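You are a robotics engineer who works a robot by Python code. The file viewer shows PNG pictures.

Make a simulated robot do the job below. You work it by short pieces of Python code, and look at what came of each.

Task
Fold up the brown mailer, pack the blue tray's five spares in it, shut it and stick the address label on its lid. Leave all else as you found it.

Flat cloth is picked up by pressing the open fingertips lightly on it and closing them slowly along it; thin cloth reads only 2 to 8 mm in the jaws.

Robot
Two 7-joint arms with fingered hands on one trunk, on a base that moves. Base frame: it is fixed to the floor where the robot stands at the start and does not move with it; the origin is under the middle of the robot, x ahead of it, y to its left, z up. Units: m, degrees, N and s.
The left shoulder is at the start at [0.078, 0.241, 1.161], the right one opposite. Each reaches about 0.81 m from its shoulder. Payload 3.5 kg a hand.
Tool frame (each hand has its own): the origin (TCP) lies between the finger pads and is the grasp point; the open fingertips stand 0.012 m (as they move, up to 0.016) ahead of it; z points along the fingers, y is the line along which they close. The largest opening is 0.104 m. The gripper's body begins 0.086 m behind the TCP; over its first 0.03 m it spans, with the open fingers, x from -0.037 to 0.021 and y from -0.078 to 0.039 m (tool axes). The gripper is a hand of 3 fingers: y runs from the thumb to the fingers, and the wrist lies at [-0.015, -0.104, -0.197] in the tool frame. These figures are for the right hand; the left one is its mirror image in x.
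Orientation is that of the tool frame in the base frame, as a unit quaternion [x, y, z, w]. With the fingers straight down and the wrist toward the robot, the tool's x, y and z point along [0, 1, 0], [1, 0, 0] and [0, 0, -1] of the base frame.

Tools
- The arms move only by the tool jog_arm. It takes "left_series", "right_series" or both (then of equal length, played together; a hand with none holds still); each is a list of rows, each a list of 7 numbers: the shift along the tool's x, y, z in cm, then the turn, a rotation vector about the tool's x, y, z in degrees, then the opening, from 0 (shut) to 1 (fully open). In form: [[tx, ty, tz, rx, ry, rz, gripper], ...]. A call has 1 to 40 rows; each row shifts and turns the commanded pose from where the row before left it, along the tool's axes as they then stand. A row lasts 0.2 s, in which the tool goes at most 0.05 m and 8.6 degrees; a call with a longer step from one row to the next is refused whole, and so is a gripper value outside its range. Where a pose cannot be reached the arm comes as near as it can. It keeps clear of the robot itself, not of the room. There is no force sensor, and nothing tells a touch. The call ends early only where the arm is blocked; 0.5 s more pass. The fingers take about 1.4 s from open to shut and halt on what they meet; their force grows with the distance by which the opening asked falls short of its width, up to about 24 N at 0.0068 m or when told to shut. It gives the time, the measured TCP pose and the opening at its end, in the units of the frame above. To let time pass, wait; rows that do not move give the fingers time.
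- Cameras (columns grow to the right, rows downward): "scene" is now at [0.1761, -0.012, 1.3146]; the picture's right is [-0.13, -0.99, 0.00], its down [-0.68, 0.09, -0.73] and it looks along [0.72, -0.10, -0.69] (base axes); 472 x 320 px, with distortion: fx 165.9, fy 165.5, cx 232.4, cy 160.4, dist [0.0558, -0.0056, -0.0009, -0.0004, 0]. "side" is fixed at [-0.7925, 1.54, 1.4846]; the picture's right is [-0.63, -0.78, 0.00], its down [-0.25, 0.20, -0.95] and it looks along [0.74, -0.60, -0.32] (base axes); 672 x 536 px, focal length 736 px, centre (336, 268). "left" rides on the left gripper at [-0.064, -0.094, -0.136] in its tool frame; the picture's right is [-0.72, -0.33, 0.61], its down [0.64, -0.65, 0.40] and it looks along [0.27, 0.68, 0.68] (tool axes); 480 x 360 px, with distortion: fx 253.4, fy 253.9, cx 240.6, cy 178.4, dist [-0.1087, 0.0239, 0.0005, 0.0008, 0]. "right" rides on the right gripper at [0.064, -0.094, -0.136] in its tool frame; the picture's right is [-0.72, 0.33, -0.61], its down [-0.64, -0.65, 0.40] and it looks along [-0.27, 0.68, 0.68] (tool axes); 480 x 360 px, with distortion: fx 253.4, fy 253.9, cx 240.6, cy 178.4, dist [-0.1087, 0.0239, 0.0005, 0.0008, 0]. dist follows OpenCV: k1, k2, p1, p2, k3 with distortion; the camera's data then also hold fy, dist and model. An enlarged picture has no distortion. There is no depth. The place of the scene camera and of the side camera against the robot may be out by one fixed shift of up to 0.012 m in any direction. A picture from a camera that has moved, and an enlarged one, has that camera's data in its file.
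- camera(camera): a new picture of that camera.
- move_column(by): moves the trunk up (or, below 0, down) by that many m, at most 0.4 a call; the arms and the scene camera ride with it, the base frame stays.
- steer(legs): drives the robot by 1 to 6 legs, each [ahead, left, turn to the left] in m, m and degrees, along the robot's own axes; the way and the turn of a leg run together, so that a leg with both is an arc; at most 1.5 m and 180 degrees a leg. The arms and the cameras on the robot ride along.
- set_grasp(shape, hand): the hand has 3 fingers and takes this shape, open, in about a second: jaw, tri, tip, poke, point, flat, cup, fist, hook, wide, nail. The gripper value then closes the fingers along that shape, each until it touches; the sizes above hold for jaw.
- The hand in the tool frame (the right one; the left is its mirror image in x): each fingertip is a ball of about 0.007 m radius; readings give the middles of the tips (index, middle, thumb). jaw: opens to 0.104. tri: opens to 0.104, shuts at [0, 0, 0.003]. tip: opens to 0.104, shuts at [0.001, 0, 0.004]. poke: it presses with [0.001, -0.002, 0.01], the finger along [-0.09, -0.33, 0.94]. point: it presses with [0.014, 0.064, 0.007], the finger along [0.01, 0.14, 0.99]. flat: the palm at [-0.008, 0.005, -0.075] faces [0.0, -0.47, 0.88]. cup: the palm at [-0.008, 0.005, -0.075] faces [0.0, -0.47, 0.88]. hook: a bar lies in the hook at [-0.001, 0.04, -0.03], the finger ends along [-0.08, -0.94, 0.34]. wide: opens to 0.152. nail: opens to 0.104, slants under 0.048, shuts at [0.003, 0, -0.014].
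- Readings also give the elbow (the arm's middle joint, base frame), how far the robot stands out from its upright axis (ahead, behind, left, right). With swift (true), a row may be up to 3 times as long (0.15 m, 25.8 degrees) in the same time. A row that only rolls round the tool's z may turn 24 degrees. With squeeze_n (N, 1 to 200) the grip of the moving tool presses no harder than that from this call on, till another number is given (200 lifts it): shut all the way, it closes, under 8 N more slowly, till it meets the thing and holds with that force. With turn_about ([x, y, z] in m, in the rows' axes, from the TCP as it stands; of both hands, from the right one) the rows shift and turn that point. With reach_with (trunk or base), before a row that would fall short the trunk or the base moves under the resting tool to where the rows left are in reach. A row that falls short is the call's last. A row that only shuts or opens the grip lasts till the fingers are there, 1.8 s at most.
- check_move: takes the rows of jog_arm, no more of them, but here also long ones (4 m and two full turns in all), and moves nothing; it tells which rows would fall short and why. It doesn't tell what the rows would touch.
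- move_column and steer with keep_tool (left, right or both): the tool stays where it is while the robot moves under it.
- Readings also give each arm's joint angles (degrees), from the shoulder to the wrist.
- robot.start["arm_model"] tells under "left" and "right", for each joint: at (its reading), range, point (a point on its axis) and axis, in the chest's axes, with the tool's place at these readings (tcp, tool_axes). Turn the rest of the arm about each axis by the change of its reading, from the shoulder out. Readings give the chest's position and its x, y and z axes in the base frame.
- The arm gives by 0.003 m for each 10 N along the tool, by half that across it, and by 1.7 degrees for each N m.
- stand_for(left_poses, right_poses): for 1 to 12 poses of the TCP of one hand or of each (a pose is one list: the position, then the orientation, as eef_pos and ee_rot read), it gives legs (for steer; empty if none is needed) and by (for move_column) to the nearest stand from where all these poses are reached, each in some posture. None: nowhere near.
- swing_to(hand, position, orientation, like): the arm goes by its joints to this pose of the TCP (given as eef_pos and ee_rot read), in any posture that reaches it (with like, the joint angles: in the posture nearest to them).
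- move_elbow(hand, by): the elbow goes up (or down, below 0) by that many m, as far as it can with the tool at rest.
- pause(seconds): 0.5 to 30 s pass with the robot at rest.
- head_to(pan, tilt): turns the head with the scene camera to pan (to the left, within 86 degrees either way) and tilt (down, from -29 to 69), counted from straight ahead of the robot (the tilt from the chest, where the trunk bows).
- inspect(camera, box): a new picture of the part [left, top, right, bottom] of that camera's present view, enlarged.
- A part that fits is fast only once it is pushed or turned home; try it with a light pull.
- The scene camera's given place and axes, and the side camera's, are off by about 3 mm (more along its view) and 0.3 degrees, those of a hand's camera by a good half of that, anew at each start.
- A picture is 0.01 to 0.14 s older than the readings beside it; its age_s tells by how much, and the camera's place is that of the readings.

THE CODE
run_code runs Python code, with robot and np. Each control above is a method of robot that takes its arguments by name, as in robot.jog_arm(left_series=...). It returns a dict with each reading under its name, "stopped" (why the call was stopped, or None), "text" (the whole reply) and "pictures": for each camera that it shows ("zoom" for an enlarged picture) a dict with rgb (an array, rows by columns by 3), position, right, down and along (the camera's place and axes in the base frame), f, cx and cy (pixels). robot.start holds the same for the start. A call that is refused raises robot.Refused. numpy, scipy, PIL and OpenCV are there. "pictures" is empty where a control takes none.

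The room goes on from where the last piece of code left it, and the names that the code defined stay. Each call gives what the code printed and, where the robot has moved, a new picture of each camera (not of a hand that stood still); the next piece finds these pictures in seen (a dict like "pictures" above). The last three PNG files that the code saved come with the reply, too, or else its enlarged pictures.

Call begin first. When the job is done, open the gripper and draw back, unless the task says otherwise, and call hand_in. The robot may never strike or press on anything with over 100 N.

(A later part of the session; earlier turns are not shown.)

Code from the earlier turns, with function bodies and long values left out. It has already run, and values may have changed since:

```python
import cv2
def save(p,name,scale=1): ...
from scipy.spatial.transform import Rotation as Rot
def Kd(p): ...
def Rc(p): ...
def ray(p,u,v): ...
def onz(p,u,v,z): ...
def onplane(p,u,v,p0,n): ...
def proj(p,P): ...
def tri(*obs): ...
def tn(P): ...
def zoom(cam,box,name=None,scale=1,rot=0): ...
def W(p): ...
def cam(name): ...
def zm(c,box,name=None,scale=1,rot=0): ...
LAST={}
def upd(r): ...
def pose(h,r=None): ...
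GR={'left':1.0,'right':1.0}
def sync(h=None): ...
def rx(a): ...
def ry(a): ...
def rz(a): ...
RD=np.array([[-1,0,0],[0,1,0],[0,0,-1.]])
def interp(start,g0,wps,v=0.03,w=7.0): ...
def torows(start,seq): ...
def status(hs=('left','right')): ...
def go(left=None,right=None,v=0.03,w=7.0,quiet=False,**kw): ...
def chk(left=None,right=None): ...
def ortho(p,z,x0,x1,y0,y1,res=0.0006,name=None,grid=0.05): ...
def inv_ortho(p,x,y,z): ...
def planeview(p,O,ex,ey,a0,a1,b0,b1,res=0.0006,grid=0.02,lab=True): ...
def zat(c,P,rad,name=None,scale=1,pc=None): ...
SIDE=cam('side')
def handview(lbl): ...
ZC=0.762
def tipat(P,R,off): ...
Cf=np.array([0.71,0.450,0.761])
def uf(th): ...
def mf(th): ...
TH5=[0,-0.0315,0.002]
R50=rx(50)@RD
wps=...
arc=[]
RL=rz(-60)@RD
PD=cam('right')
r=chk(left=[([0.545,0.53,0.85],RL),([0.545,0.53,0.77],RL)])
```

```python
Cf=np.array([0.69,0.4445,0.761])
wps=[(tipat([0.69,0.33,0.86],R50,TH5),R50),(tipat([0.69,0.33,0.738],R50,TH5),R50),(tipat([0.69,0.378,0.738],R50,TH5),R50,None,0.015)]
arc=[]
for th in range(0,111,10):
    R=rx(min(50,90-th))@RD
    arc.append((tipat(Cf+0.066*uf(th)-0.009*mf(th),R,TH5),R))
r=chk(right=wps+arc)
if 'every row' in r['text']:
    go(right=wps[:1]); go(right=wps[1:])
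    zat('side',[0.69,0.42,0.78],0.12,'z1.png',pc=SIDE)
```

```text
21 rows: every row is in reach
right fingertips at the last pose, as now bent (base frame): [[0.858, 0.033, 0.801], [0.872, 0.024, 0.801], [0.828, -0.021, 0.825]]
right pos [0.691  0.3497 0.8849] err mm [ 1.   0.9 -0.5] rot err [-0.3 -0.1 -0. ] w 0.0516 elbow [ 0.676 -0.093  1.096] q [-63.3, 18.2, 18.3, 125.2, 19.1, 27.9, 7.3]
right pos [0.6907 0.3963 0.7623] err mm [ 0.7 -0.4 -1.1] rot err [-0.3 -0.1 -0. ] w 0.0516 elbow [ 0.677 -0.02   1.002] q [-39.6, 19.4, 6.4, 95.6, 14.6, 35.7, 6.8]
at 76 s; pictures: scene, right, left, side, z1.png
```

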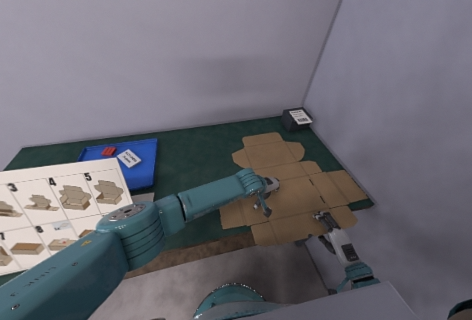

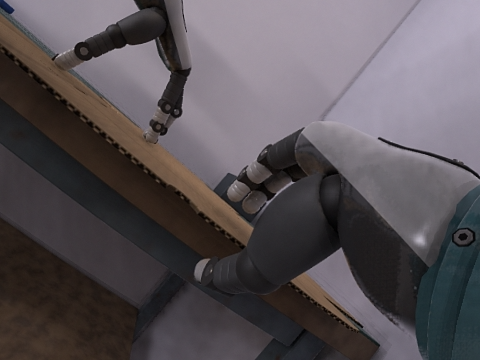

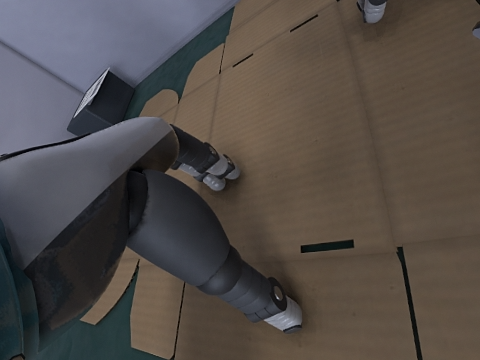

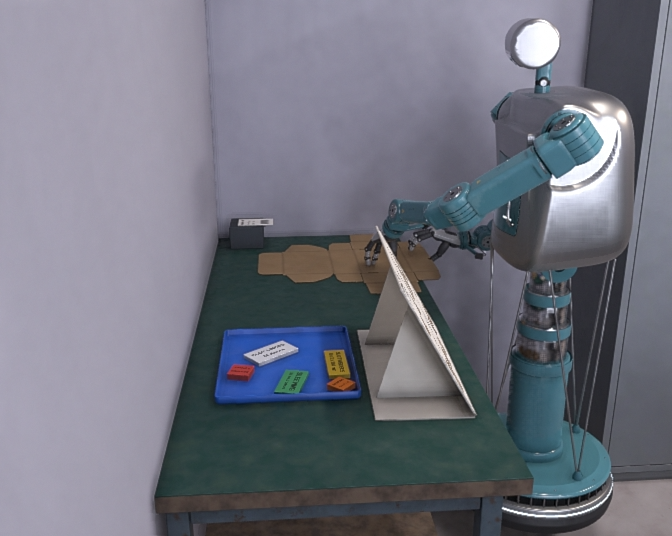

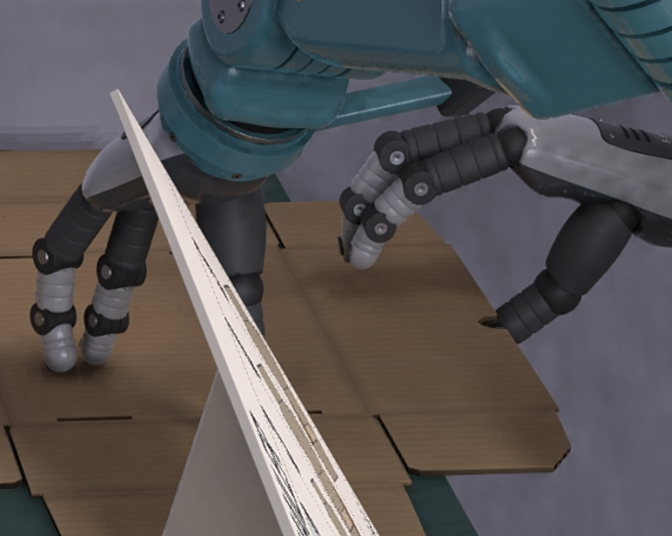

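```python
go(right=arc[:7],v=0.012)
zat('side',[0.65,0.47,0.78],0.15,'z1.png',pc=SIDE)
```

```text
right pos [0.6932 0.4301 0.8291] err mm [ 3.2  0.1 -2. ] rot err [-0.4 -0.1  0.1] w 0.0524 elbow [ 0.703 -0.028  1.028] q [-43.9, 23.8, 16.7, 126.8, 20.3, -12.9, 8.8]
at 79 s; pictures: scene, right, left, side, z1.png
```

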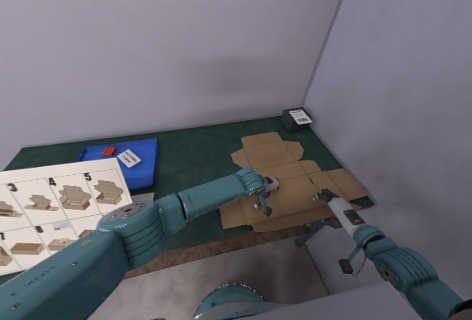

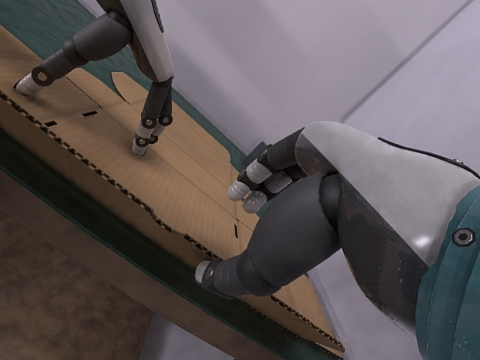

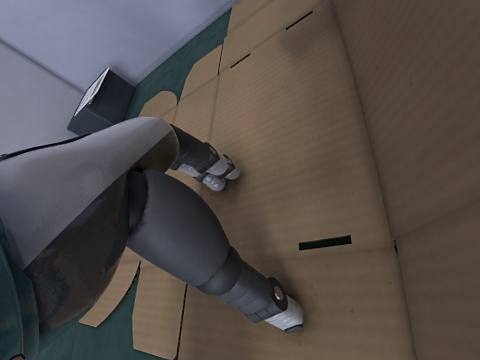

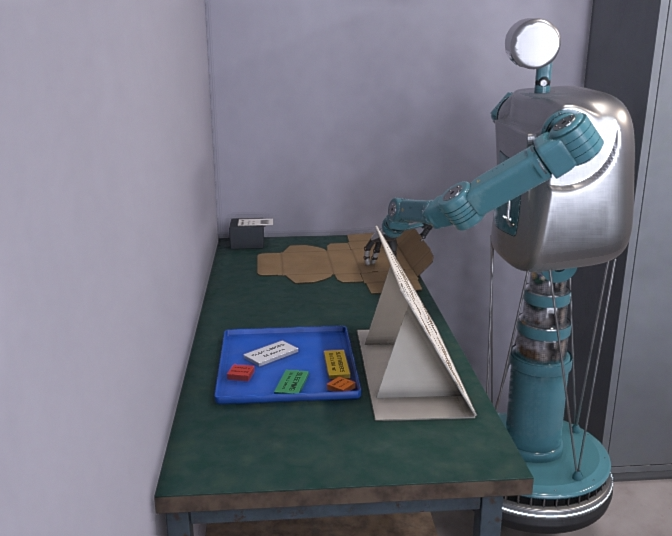

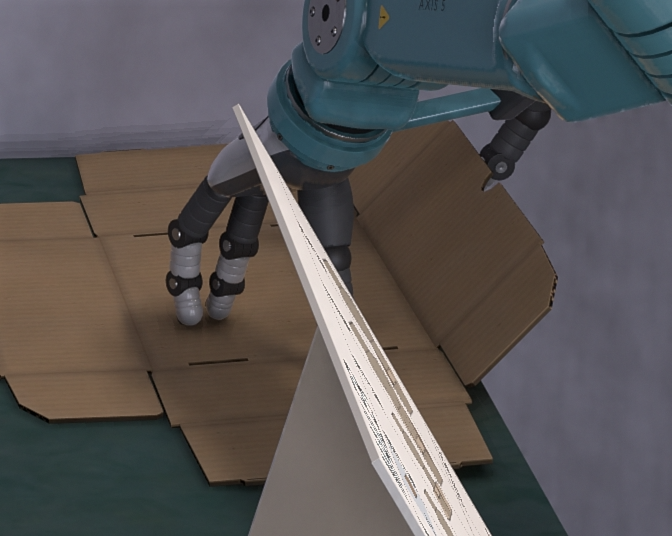

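```python
Cf=np.array([0.69,0.447,0.761])
def farc(th,r=0.066,off=-0.009):
    R=rx(min(50,90-th))@RD
    return (tipat(Cf+r*uf(th)+off*mf(th),R,TH5),R)
go(right=[farc(t) for t in range(70,111,10)],v=0.012)
z1=zat('side',[0.60,0.47,0.79],0.12,'z1.png',pc=SIDE);L1=cam('left')
go(right=[farc(t) for t in range(100,49,-10)],v=0.012)
z2=zat('side',[0.60,0.47,0.79],0.12,'z2.png',pc=SIDE)
```

```text
right pos [0.6917 0.4915 0.8168] err mm [ 1.7  0.1 -0.4] rot err [-0.2 -0.1  0.3] w 0.0511 elbow [0.777 0.191 0.996] q [6.7, 43.1, -5.3, 111.7, 38.8, -86.5, 18.3]
right pos [0.6908 0.4192 0.8279] err mm [ 0.8 -1.3  0.3] rot err [0.  0.1 0.3] w 0.0521 elbow [ 0.691 -0.041  1.03 ] q [-46.2, 21.6, 14.4, 120.1, 18.3, 6.8, 7.5]
at 84 s; pictures: scene, right, left, side, z1.png, z2.png
```

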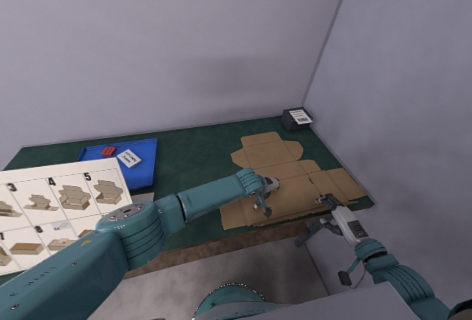

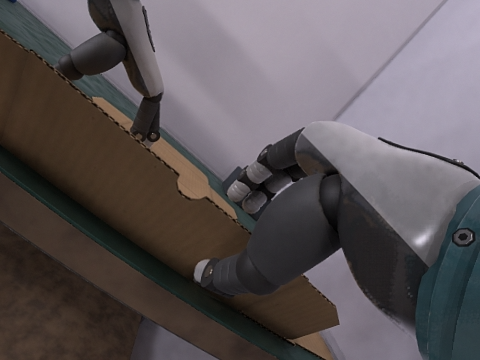

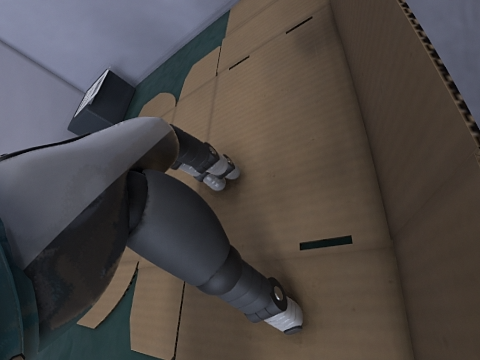

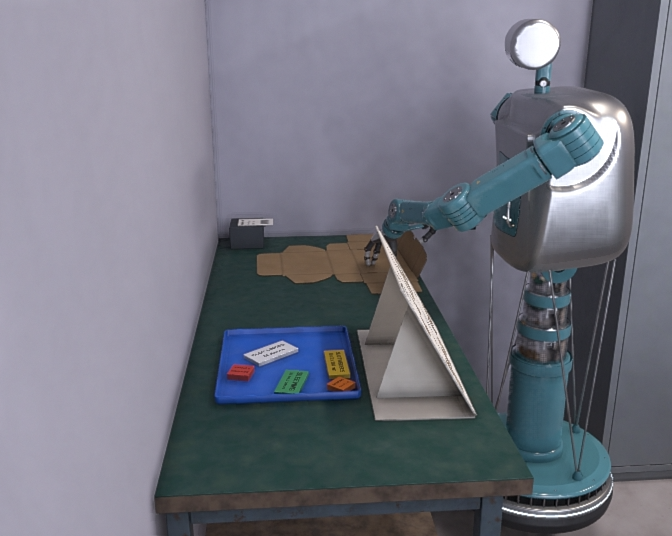

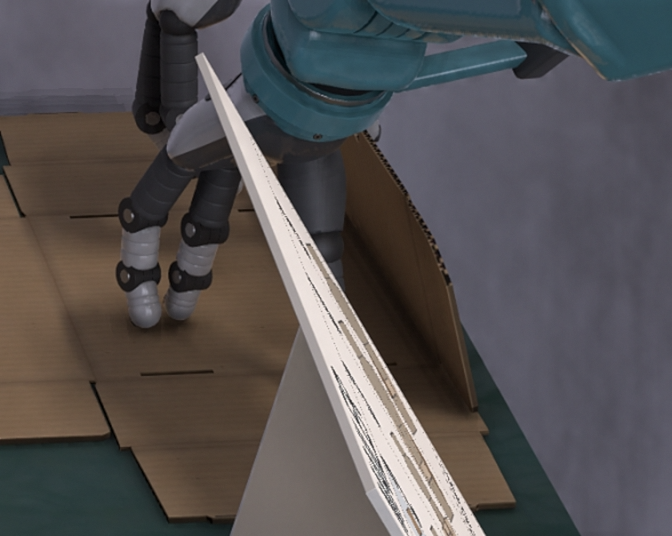

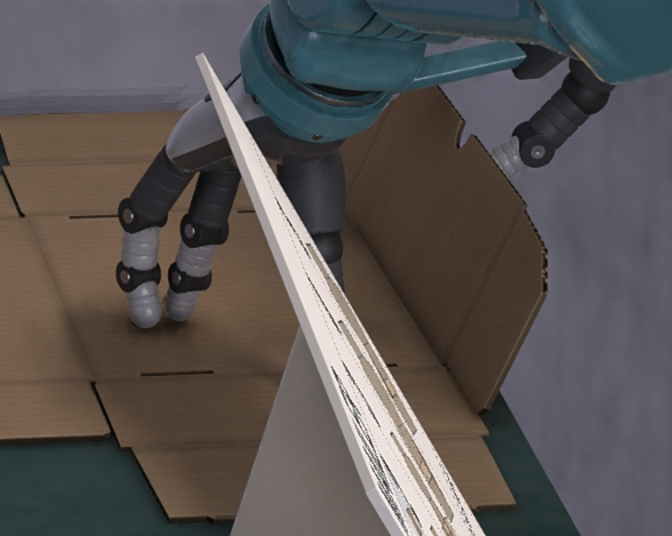

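```python
from scipy.optimize import least_squares
A_=0.1195;B_=0.076;H_=0.081;LD=0.149;TK=0.076;EX=0.117;EL=0.072;LX=0.110;SW=0.082;SP=0.0065;IW=0.079
y0=B_+H_
def mir(P): return [(-x,y) for x,y in P]
earF=[(EX,-B_-0.003),(EX+EL,-B_-0.003),(EX+EL,-B_-0.064),(EX+0.046,-B_-0.077),(EX,-B_-0.079)]
earB=[(x,-y) for x,y in earF]
lf=[(LX,y0+0.003),(0.122,y0+0.004),(0.145,y0+0.017),(0.168,y0+0.042),(0.182,y0+0.066),(0.182,y0+0.118),(LX,y0+0.143)]
s1=[(A_,-B_),(A_+SW,-B_),(A_+SW,B_),(A_,B_)]
s2=[(A_+SW,-0.073),(A_+SW+SP,-0.073),(A_+SW+SP,0.073),(A_+SW,0.073)]
xe=A_+SW+SP+IW
s3=[(A_+SW+SP,-0.073),(xe,-0.0705),(xe,0.0705),(A_+SW+SP,0.073)]
# name: parent, hinge point, hinge axis (positive folds upward), polygon
PAN={'base':(None,None,None,[(-A_,-B_),(A_,-B_),(A_,B_),(-A_,B_)]),
'F':('base',(0,-B_),(-1,0),[(-EX,-B_),(EX,-B_),(EX,-y0),(-EX,-y0)]),
'FR':('F',(EX,0),(0,-1),earF),'FL':('F',(-EX,0),(0,1),mir(earF)),
'B':('base',(0,B_),(1,0),[(-EX,B_),(EX,B_),(EX,y0),(-EX,y0)]),
'BR':('B',(EX,0),(0,-1),earB),'BL':('B',(-EX,0),(0,1),mir(earB)),
'L':('B',(0,y0),(1,0),[(-LX,y0),(LX,y0),(LX,y0+LD),(-LX,y0+LD)]),
'LR':('L',(LX,0),(0,-1),lf),'LL':('L',(-LX,0),(0,1),mir(lf)),
'T':('L',(0,y0+LD),(1,0),[(-0.1045,y0+LD),(0.1045,y0+LD),(0.1045,y0+LD+0.058),(0.099,y0+LD+0.071),(0.086,y0+LD+TK),(-0.086,y0+LD+TK),(-0.099,y0+LD+0.071),(-0.1045,y0+LD+0.058)]),
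'R1':('base',(A_,0),(0,-1),s1),'R2':('R1',(A_+SW,0),(0,-1),s2),'R3':('R2',(A_+SW+SP,0),(0,-1),s3),
'L1':('base',(-A_,0),(0,1),mir(s1)),'L2':('L1',(-A_-SW,0),(0,1),mir(s2)),'L3':('L2',(-A_-SW-SP,0),(0,1),mir(s3))}
ST={k:0.0 for k in PAN if k!='base'}; ST.update(x=0.6465,y=0.5205,yaw=0.5,z=0.7615,px=0.0,py=0.0)
def frame(k,st=None):
    st=st or ST
    par,hp,ax,_=PAN[k]
    if par is None: return rz(st['yaw'])@rx(st['px'])@ry(st['py']),np.array([st['x'],st['y'],st['z']])
    R,o=frame(par,st);h=np.array([hp[0],hp[1],0.]);Q=Rot.from_rotvec(np.radians(st[k])*np.array([ax[0],ax[1],0.])).as_matrix()
    return R@Q,o+R@(h-Q@h)
def pt(k,x,y,n=0.0,st=None,**ov):
    st=dict(st or ST,**ov);R,o=frame(k,st);return o+R@np.array([x,y,n])
SLOTS=[(sx*0.1137,ya,yb) for sx in(-1,1) for ya,yb in((-0.0555,-0.0245),(0.0245,0.0555))]
def draw(p,name=None,scale=1.5,st=None,only=None,pts=None):
    im=cv2.resize(p['rgb'],None,fx=scale,fy=scale,interpolation=cv2.INTER_CUBIC)
    def line(a,b,col):
        P=np.linspace(a,b,8); c=(P-p['position'])@Rc(p)
        if (c[:,2]<0.02).any() or (np.hypot(c[:,0],c[:,1])/c[:,2]>1.9).any(): return
        uv=(proj(p,P)+0.5)*scale-0.5; cv2.polylines(im,[np.round(uv*16).astype(np.int32)],False,col,1,cv2.LINE_AA,4)
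    for k,(par,hp,ax,poly) in PAN.items():
        if only and k not in only: continue
        P=[pt(k,x,y,st=st) for x,y in poly]
        for i in range(len(P)): line(P[i],P[(i+1)%len(P)],(0,255,255) if k!='base' else (255,255,0))
    for x,ya,yb in SLOTS: line(pt('base',x,ya,st=st),pt('base',x,yb,st=st),(255,0,255))
    for q in (pts or []):
        uv=(proj(p,q)[0]+0.5)*scale-0.5;cv2.drawMarker(im,(int(uv[0]),int(uv[1])),(255,0,0),cv2.MARKER_CROSS,11,1)
    if name: save(im,name)
    return im
def fit(obs,free,upd_=True):
    """obs: (picture,scale,u,v,panel,x,y)"""
    def res(v):
        st=dict(ST,**dict(zip(free,v)));out=[]
        for p,s,u,vv,k,x,y in obs:
            P=pt(k,x,y,st=st);d=np.dot(P-p['position'],p['along'])
            out+=list((proj(p,P)[0]-(np.array([u,vv])+0.5)/s+0.5)*d/p['f']*1000)
        return out
    s=least_squares(res,[ST[k] for k in free],x_scale=[0.001 if k in('x','y','z') else 1 for k in free])
    print({k:round(float(v),4) for k,v in zip(free,s.x)},'res mm',np.round(s.fun,1))
    if upd_: ST.update(zip(free,[float(v) for v in s.x]))
def tips(h):
    p,R=pose(h);return [p+R@np.array(f) for f in LAST[h+'_fingertips']]
L2=cam('left')
fit([(L2,1,300,247,'base',-0.1137,-0.0245),(L2,1,352,240,'base',-0.1137,-0.0555),(L2,1,229,68,'base',0.1137,0.0555),(L2,1,249,57,'base',0.1137,0.0245),(L2,1,286,32,'base',0.1137,-0.0245),(L2,1,312,17,'base',0.1137,-0.0555)],['x','y','yaw'])
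ST['F']=68
draw(L2,'z1.png',2,pts=tips('left'))
draw(z2,'z2.png',1.5,pts=tips('left')+tips('right'))
zs=zat('scene',[0.62,0.62,0.76],0.3);draw(zs,'z3.png',2.2,pts=tips('left')+tips('right'));
```

```text
{'x': 0.6512, 'y': 0.5269, 'yaw': 1.9578} res mm [ 0.1 -3.2 -1.8 -2.9  3.7  3.2  3.1  1.2  1.3  4.2  0.9  3.3]
at 84 s; pictures: z1.png, z2.png, z3.png
```

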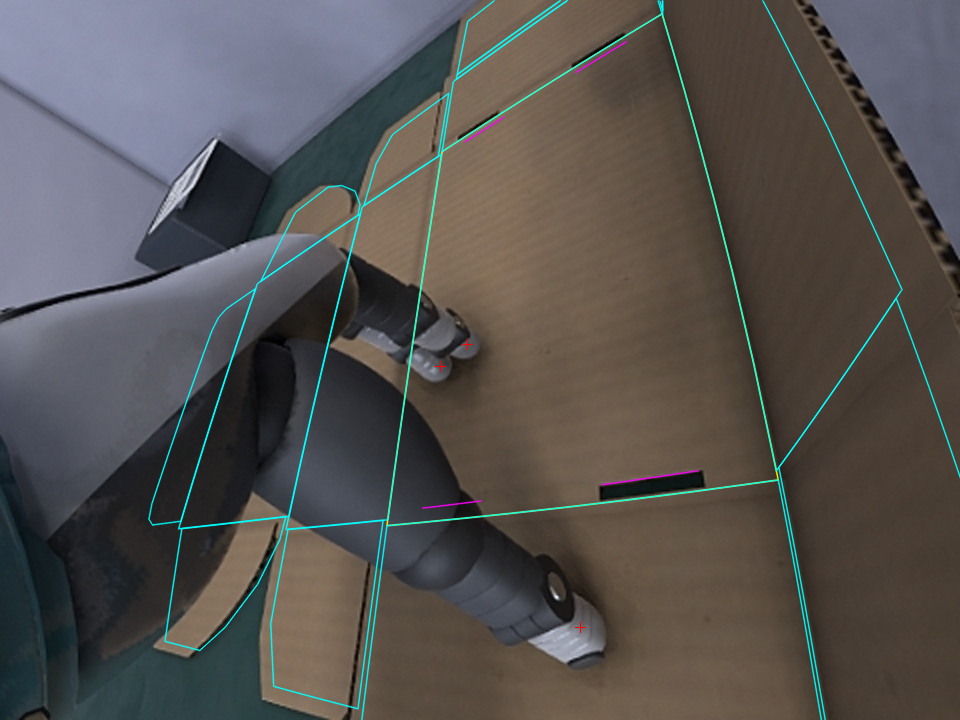

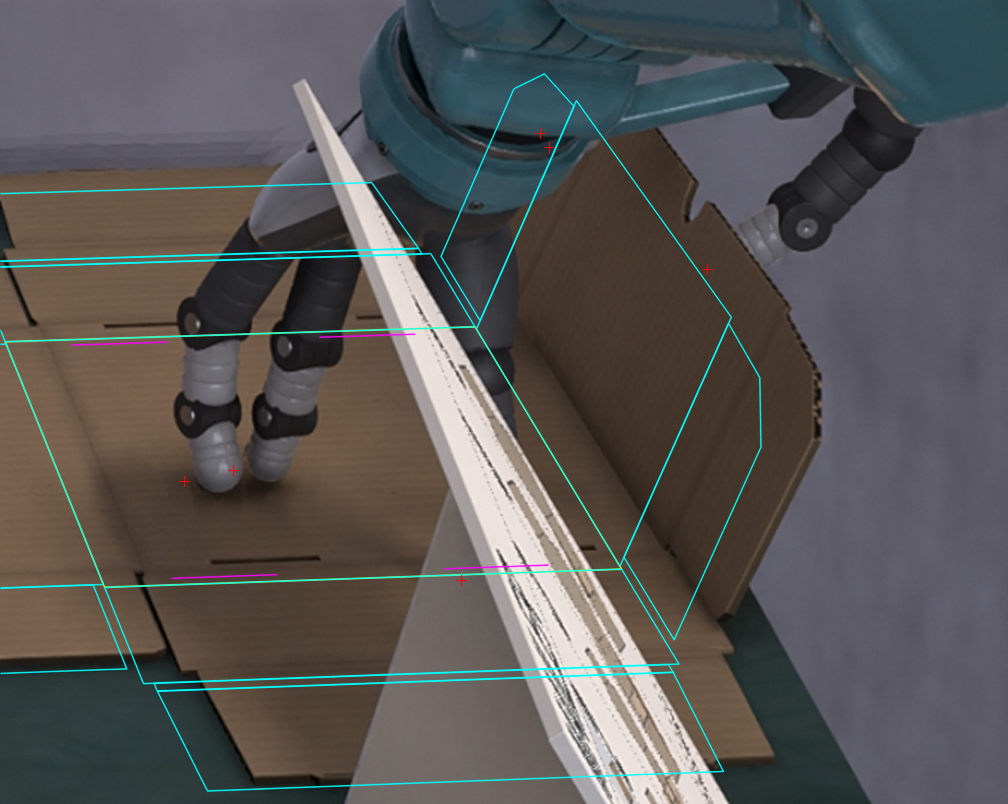

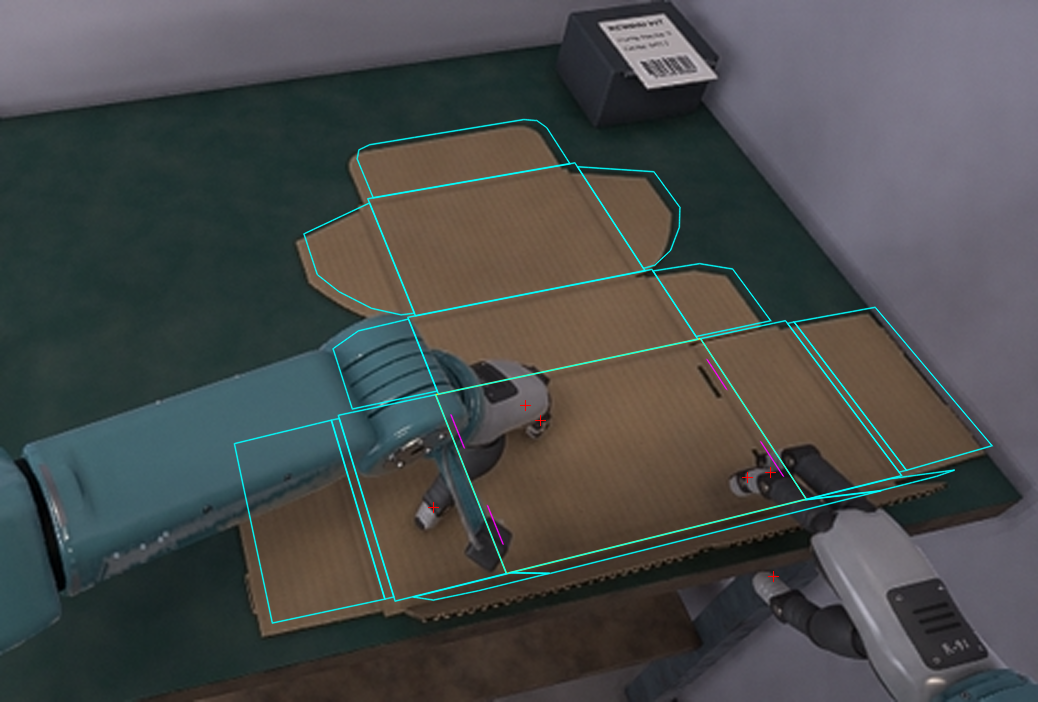

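```python
ST.update(x=0.650,y=0.5275,yaw=1.9,F=63)
go(left=[([0.545,0.53,0.80],RL,None,0.01),([0.40,0.55,0.90],RL),([0.30,0.56,0.93],rz(-50)@RD)])
Rp=rz(ST['yaw'])@rx(90-65)@RD
Pp=pt('F',0.035,-B_-0.058,F=65)
go(right=[(Pp-Rp[:,2]*0.01,Rp),(Pp,Rp)],v=0.012)
go(right=[(None,None,0.25),(None,None,0.0)])
print(LAST['right_fingertips'])
draw(cam('left'),'z1.png',2,pts=tips('right'));
```

```text
left pos [0.2994 0.5577 0.9298] err mm [-0.6 -2.3 -0.2] rot err [-0.3  0.2 -0.2] w 0.1028 elbow [-0.049  0.402  1.107] q [70.0, 33.2, -76.8, 111.8, 52.7, -62.9, 27.7]
right pos [0.6898 0.4285 0.8122] err mm [ 1.5  0.3 -1.9] rot err [-0.1 -0.2  0.3] w 0.0521 elbow [ 0.717 -0.017  1.025] q [-42.5, 27.3, 14.9, 125.2, 20.5, -16.8, 9.8]
right pos [0.6899 0.4286 0.812 ] err mm [ 1.6  0.4 -2.1] rot err [-0.2 -0.1  0.1] w 0.0001 elbow [ 0.717 -0.017  1.025] q [-42.5, 27.3, 14.8, 125.2, 20.5, -16.8, 9.8]
[[0.0072, 0.0027, 0.004], [-0.0109, 0.0036, 0.003], [0.0015, -0.0084, 0.003]]
at 91 s; pictures: scene, right, left, side, z1.png
```

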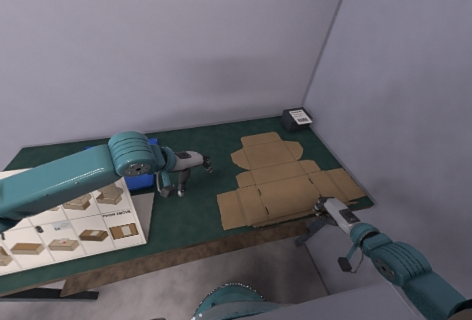

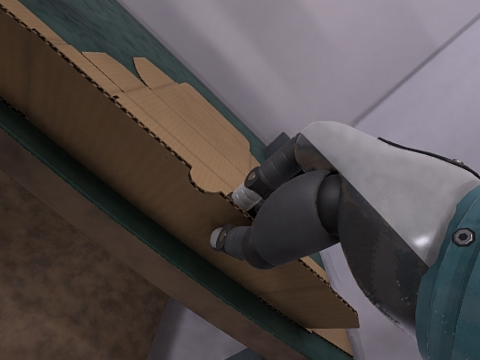

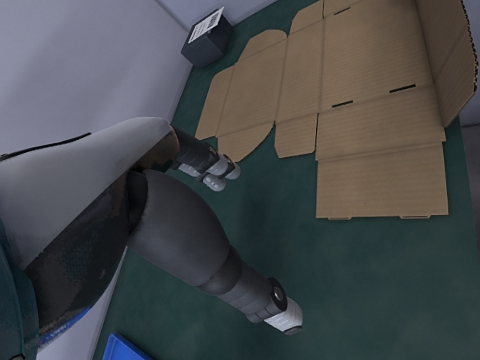

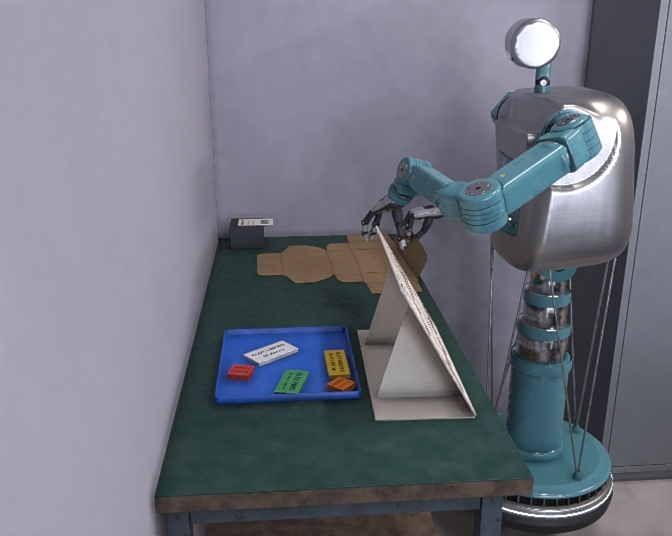

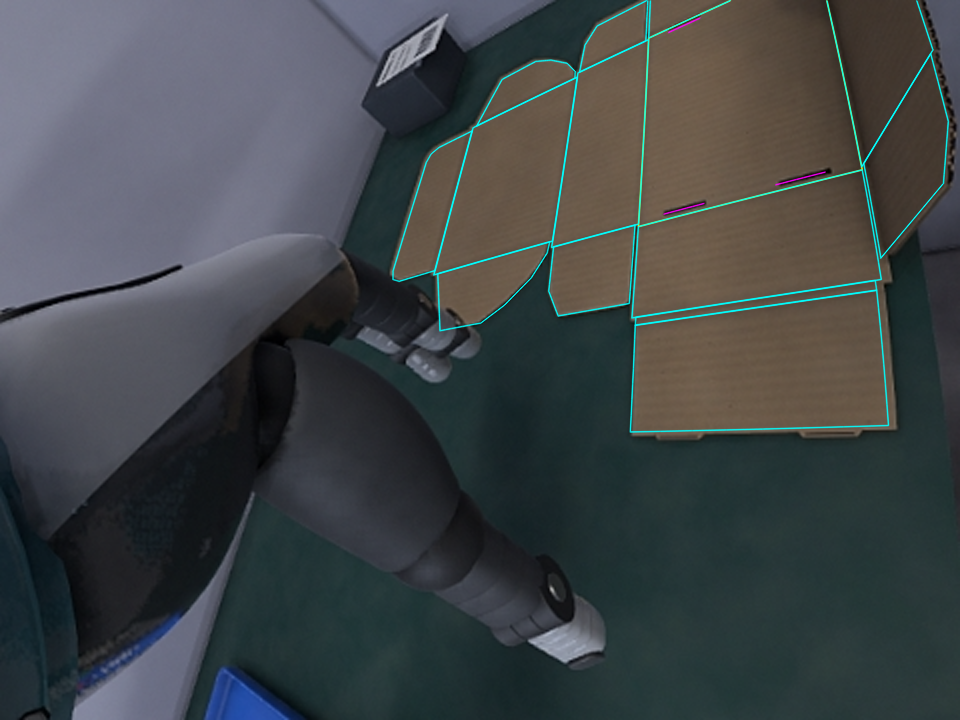

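```python
chk(right=[(Pp+[-0.18,-0.02,0.003],Rp)])
go(right=[(Pp+[0,0,0.003],Rp),(Pp+[-0.06,0,0.003],Rp)],v=0.008)
ST['x']-=0.06
draw(cam('left'),'z1.png',2,pts=tips('right'));
```

```text
3 rows: every row is in reach
right fingertips at the last pose, as now bent (base frame): [[0.647, 0.05, 0.813], [0.663, 0.041, 0.814], [0.647, 0.038, 0.809]]
right pos [0.6285 0.4281 0.8161] err mm [ 0.2 -0.1 -1. ] rot err [ 0.2 -0.3  0.1] w 0.0001 elbow [ 0.662 -0.026  1.005] q [-39.7, 16.3, 8.8, 130.9, 11.7, -23.3, 6.4]
at 93 s; pictures: scene, right, side, z1.png
```

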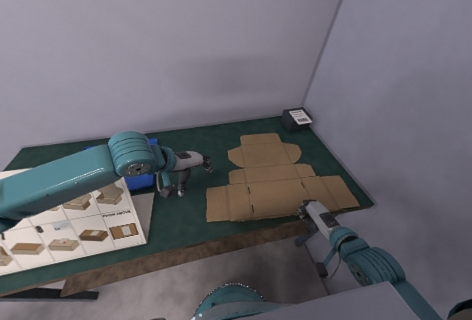

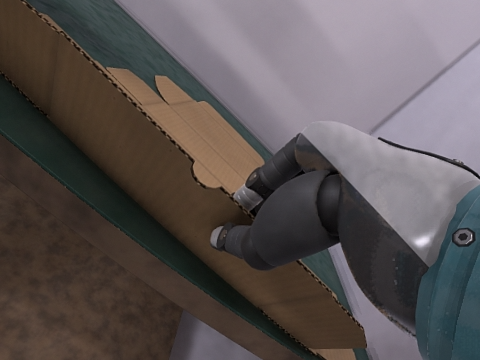

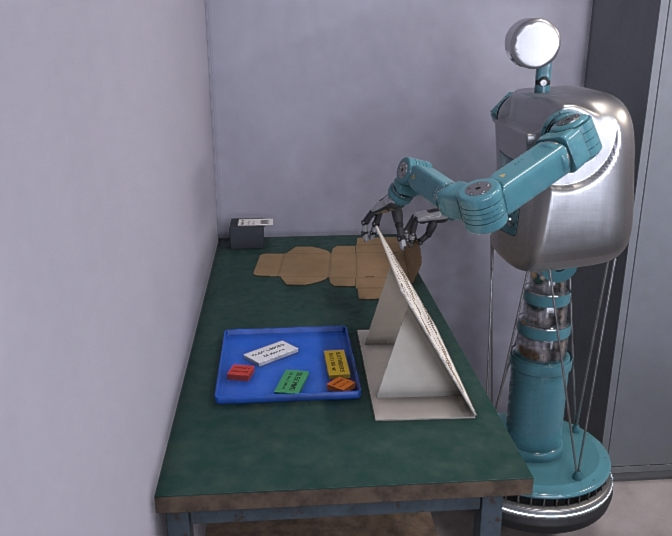

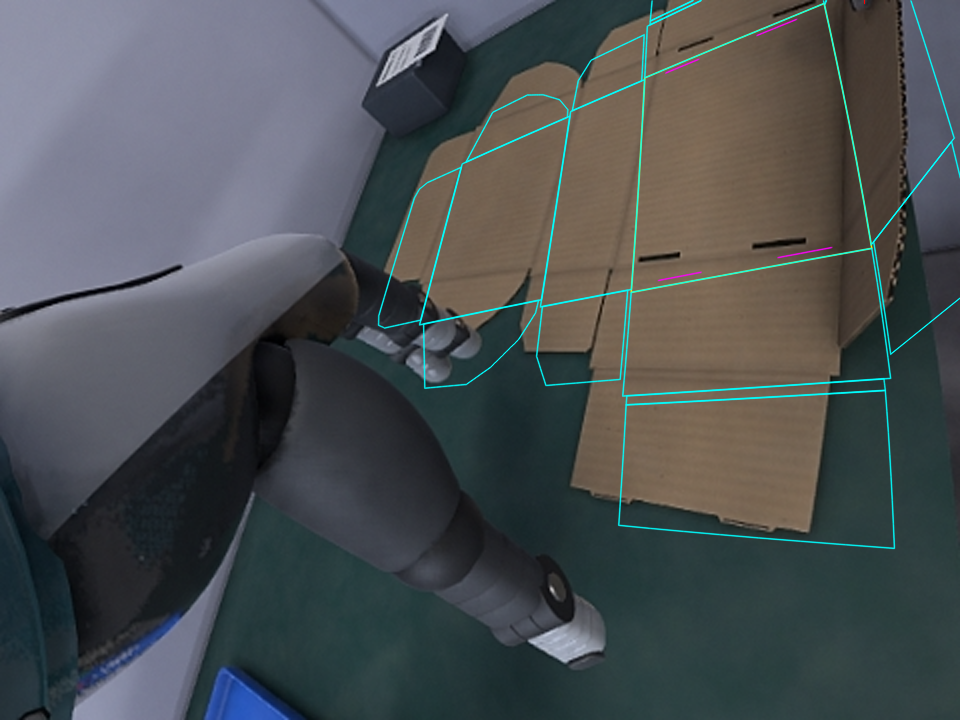

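```python
Rp2=rz(10)@Rp
go(right=[(Pp+[-0.12,0,0.003],Rp2)],v=0.008,w=2)
z=zat('scene',[0.55,0.62,0.76],0.33)
ortho(z,ZC,0.2,0.9,0.33,0.95,res=0.0008,name='z1.png');print(LAST['right_fingertips'])
```

```text
right pos [0.5678 0.4277 0.8156] err mm [-0.5 -0.5 -1.5] rot err [ 0.1 -0.2  0. ] w 0.0001 elbow [ 0.678 -0.014  1.002] q [-37.7, 20.0, 0.2, 131.7, 11.3, -23.8, 3.2]
[[0.0058, 0.0065, 0.0056], [-0.0098, 0.0022, 0.001], [0.0037, -0.0082, 0.0023]]
at 95 s; pictures: scene, right, side, z1.png
```

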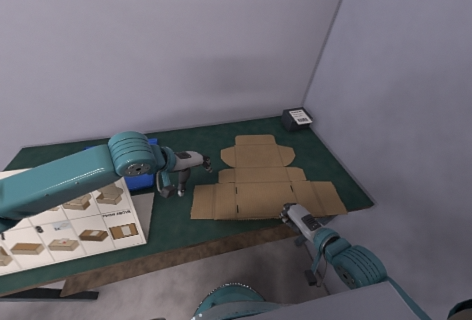

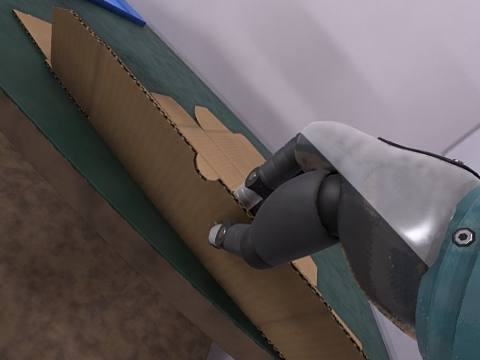

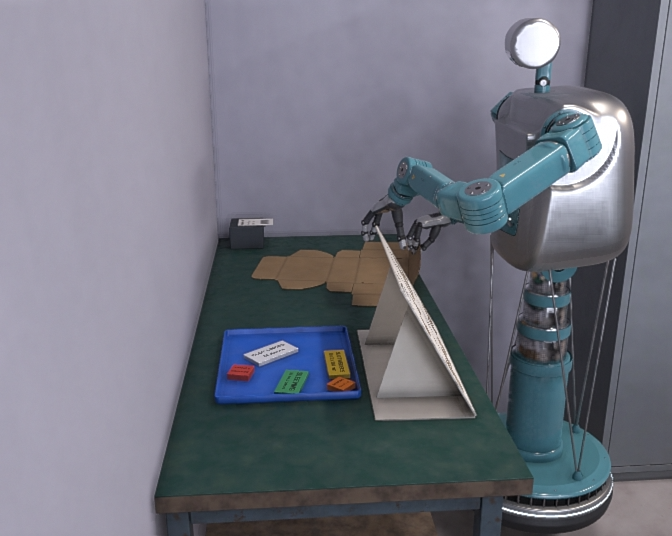

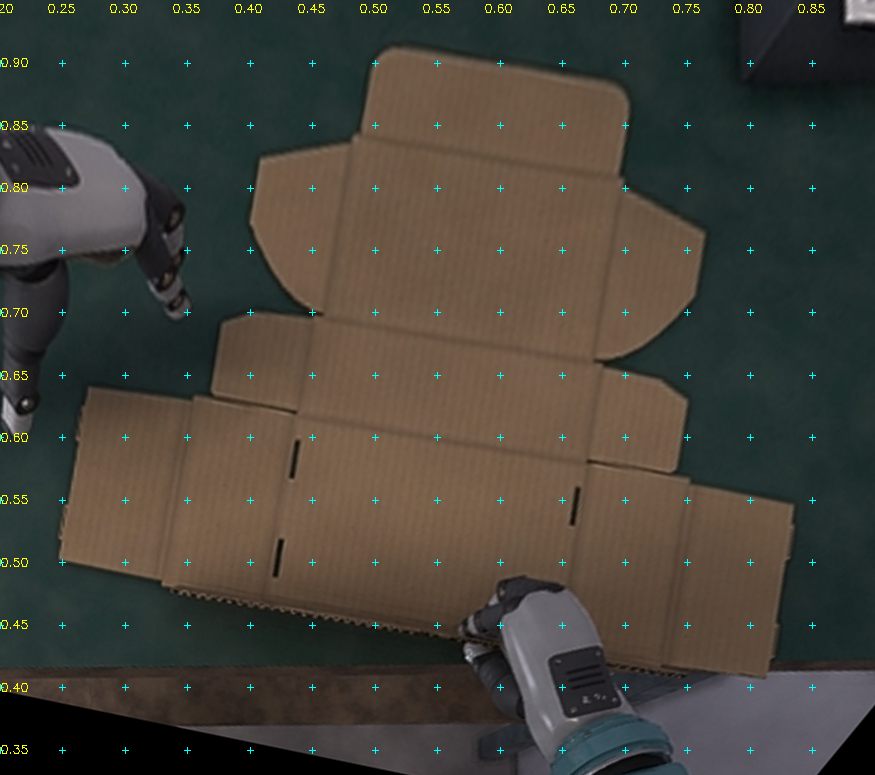

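```python
sd=cam('side')
print([onz(sd,u,v,0) for u,v in [(612,481),(668,477),(556,497)]])
print(onplane(sd,595,5,[0.95,0,0],[1,0,0]),onplane(sd,577,110,[0.95,0,0],[1,0,0]))
upd(robot.steer(legs=[[-0.05,-0.03,0]],keep_tool='both'));print(LAST['stopped'],tn(list(LAST['robot x, y, heading'][:2])+[0]),LAST['robot x, y, heading']);status()
Rp3=rz(22)@Rp
w=[(np.array([0.48,0.40,0.817]),Rp3)]
r=chk(right=w)
if 'every row' in r['text']:
    go(right=w,v=0.008,w=2)
z=zat('scene',[0.5,0.62,0.76],0.33)
ortho(z,ZC,0.1,0.85,0.33,0.95,res=0.0008,name='z1.png');print(LAST['right_fingertips'])
```

```text
[array([ 0.5287, -0.2762,  0.    ]), array([ 0.5373, -0.4769,  0.    ]), array([ 0.4561, -0.0556,  0.    ])]
[ 0.95   -0.2148  1.5265] [ 0.95   -0.1909  1.1898]
None [0.3634 0.0508 0.    ] [0.3271, -0.1662, 55.5]
left pos [0.299  0.5565 0.9287] err mm [-1.  -3.5 -1.3] rot err [-0.2  0.1 -0.2] w 0.1028 elbow [-0.028  0.352  1.117] q [71.6, 34.5, -75.0, 101.5, 60.9, -58.5, 15.6]
right pos [0.5709 0.4258 0.8149] err mm [ 2.6 -2.4 -2.2] rot err [-0.1 -0.1  0.3] w 0.0001 elbow [ 0.684 -0.017  0.959] q [-25.6, 15.2, -4.9, 127.9, 7.9, -32.0, 2.4]
2 rows: every row is in reach
right fingertips at the last pose, as now bent (base frame): [[0.618, 0.06, 0.812], [0.633, 0.053, 0.813], [0.619, 0.046, 0.81]]
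right pos [0.4817 0.3976 0.8145] err mm [ 1.7 -2.4 -2.5] rot err [ 0.2 -0.   0.4] w 0.0001 elbow [ 0.673 -0.017  0.957] q [-25.0, 15.3, -17.0, 128.8, 5.7, -32.0, -2.5]
[[0.0072, 0.005, 0.0046], [-0.0105, 0.0045, 0.004], [0.0007, -0.0069, 0.002]]
at 100 s; pictures: scene, right, side, z1.png
```

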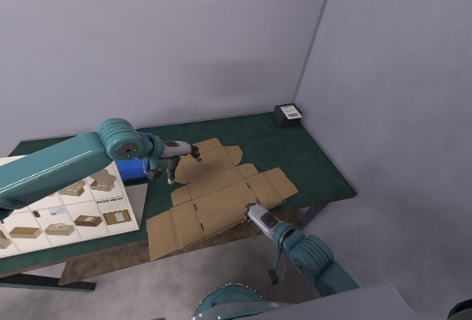

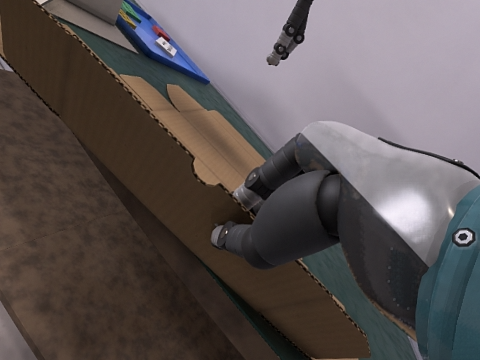

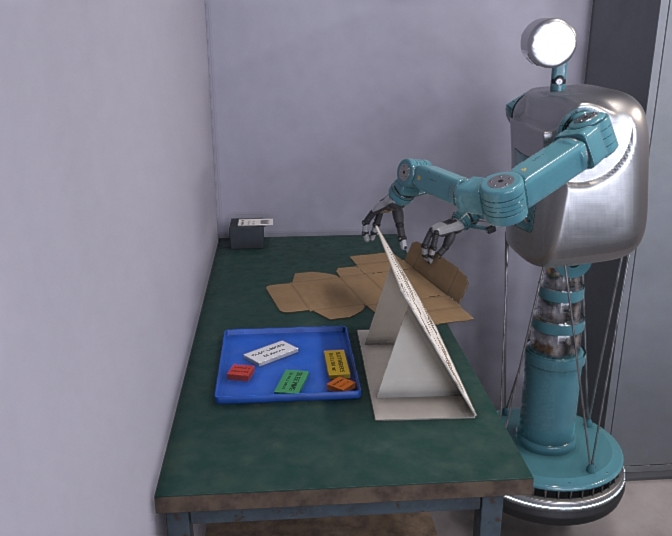

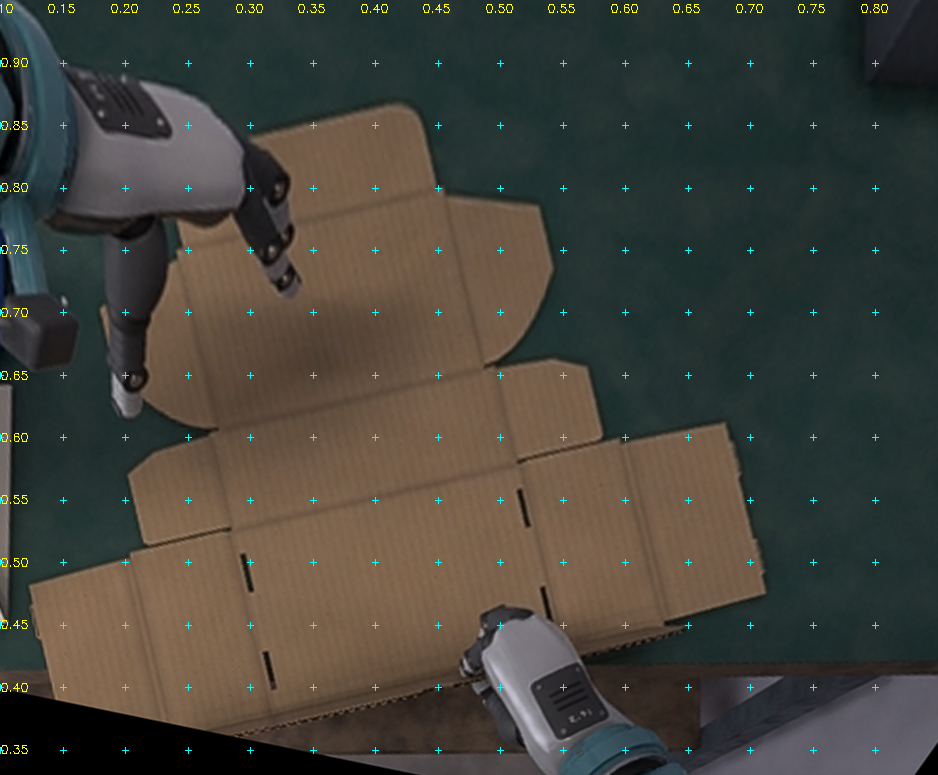

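```python
go(right=[(np.array([0.50,0.395,0.817]),rz(10)@Rp)],v=0.006,w=2)
z=zat('scene',[0.47,0.58,0.76],0.36)
ortho(z,ZC,0.08,0.85,0.33,0.92,res=0.001,name='z1.png');print(LAST['right_fingertips'])
go(right=[(np.array([0.505,0.385,0.817]),rz(0)@Rp)],v=0.006,w=2)
z=zat('scene',[0.47,0.58,0.76],0.36)
ortho(z,ZC,0.08,0.85,0.33,0.92,res=0.001,name='z2.png');print(LAST['right_fingertips'])
```

```text
right pos [0.5018 0.3925 0.8132] err mm [ 1.8 -2.5 -3.8] rot err [0.1 0.  0.2] w 0.0001 elbow [ 0.64  -0.045  0.964] q [-30.3, 7.6, -15.3, 130.0, -11.5, -31.0, 9.3]
[[0.0056, 0.0031, 0.0044], [-0.0106, 0.0055, 0.0042], [-0.002, -0.0077, 0.0022]]
right pos [0.5071 0.3817 0.8132] err mm [ 2.1 -3.3 -3.8] rot err [-0.1 -0.3  0.1] w 0.0001 elbow [ 0.59  -0.064  0.979] q [-34.8, -0.7, -16.6, 130.1, -30.3, -29.9, 21.3]
[[0.0059, 0.0013, 0.0031], [-0.0106, 0.0055, 0.0042], [-0.0029, -0.008, 0.0018]]
at 103 s; pictures: scene, right, side, z1.png, z2.png
```

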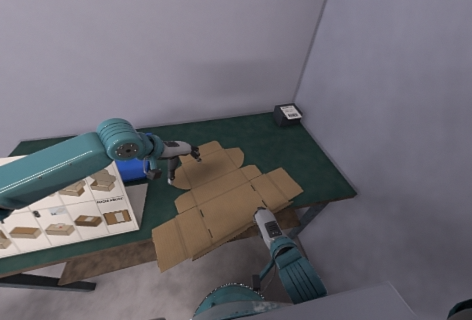

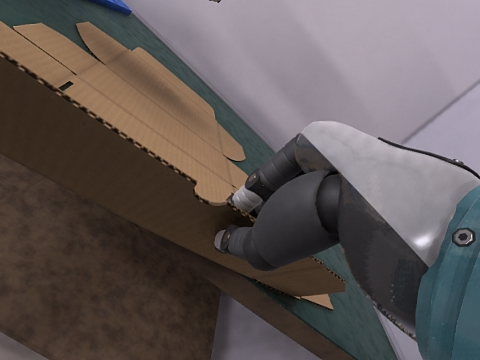

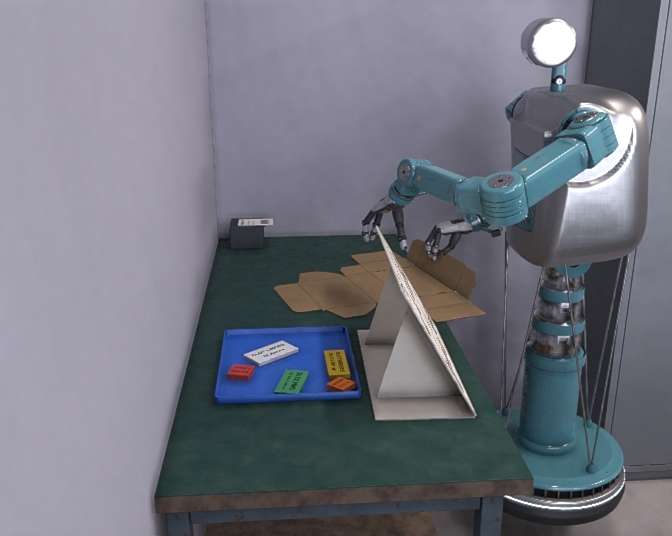

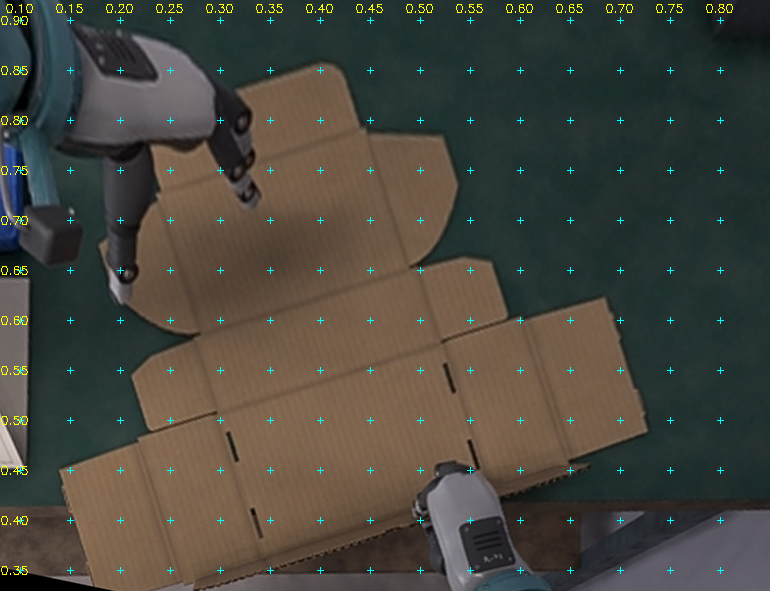

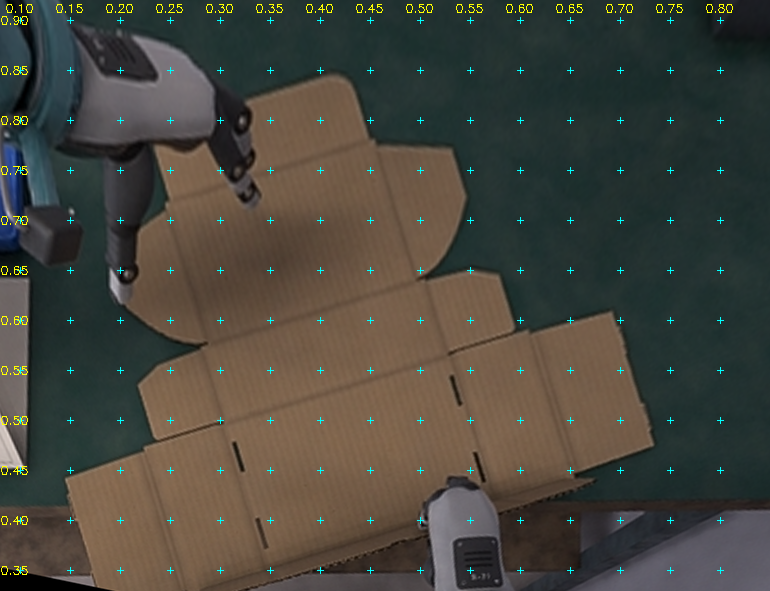

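```python
def shape(h,s):
    upd(robot.set_grasp(shape=s,hand=h));GR[h]=1.0
    if LAST['stopped']: print('STOPPED',LAST['stopped'])
ST.update(x=0.445,y=0.464,yaw=17.0)
shape('left','poke')
Rl=rz(-10)@RD
Pe=pt('BL',-0.189-0.02,0.11);print(Pe)
go(left=[([Pe[0],Pe[1],0.90],Rl),([Pe[0],Pe[1],0.81],Rl)])
Lc=cam('left');draw(Lc,'z1.png',2,pts=tips('left')[:1]);print(LAST['left_fingertips'])
```

```text
[0.213  0.5081 0.7615]
left pos [0.2122 0.5038 0.8078] err mm [-0.8 -4.3 -2.2] rot err [-0.5  0.1 -0. ] w 0.0001 elbow [-0.065  0.278  1.053] q [49.5, 43.5, -76.7, 112.8, 18.7, -66.1, 65.6]
[[-0.0026, 0.0003, 0.0028], [0.0085, -0.0044, -0.0469], [-0.0063, -0.0027, -0.0408]]
at 107 s; pictures: scene, left, side, z1.png
```

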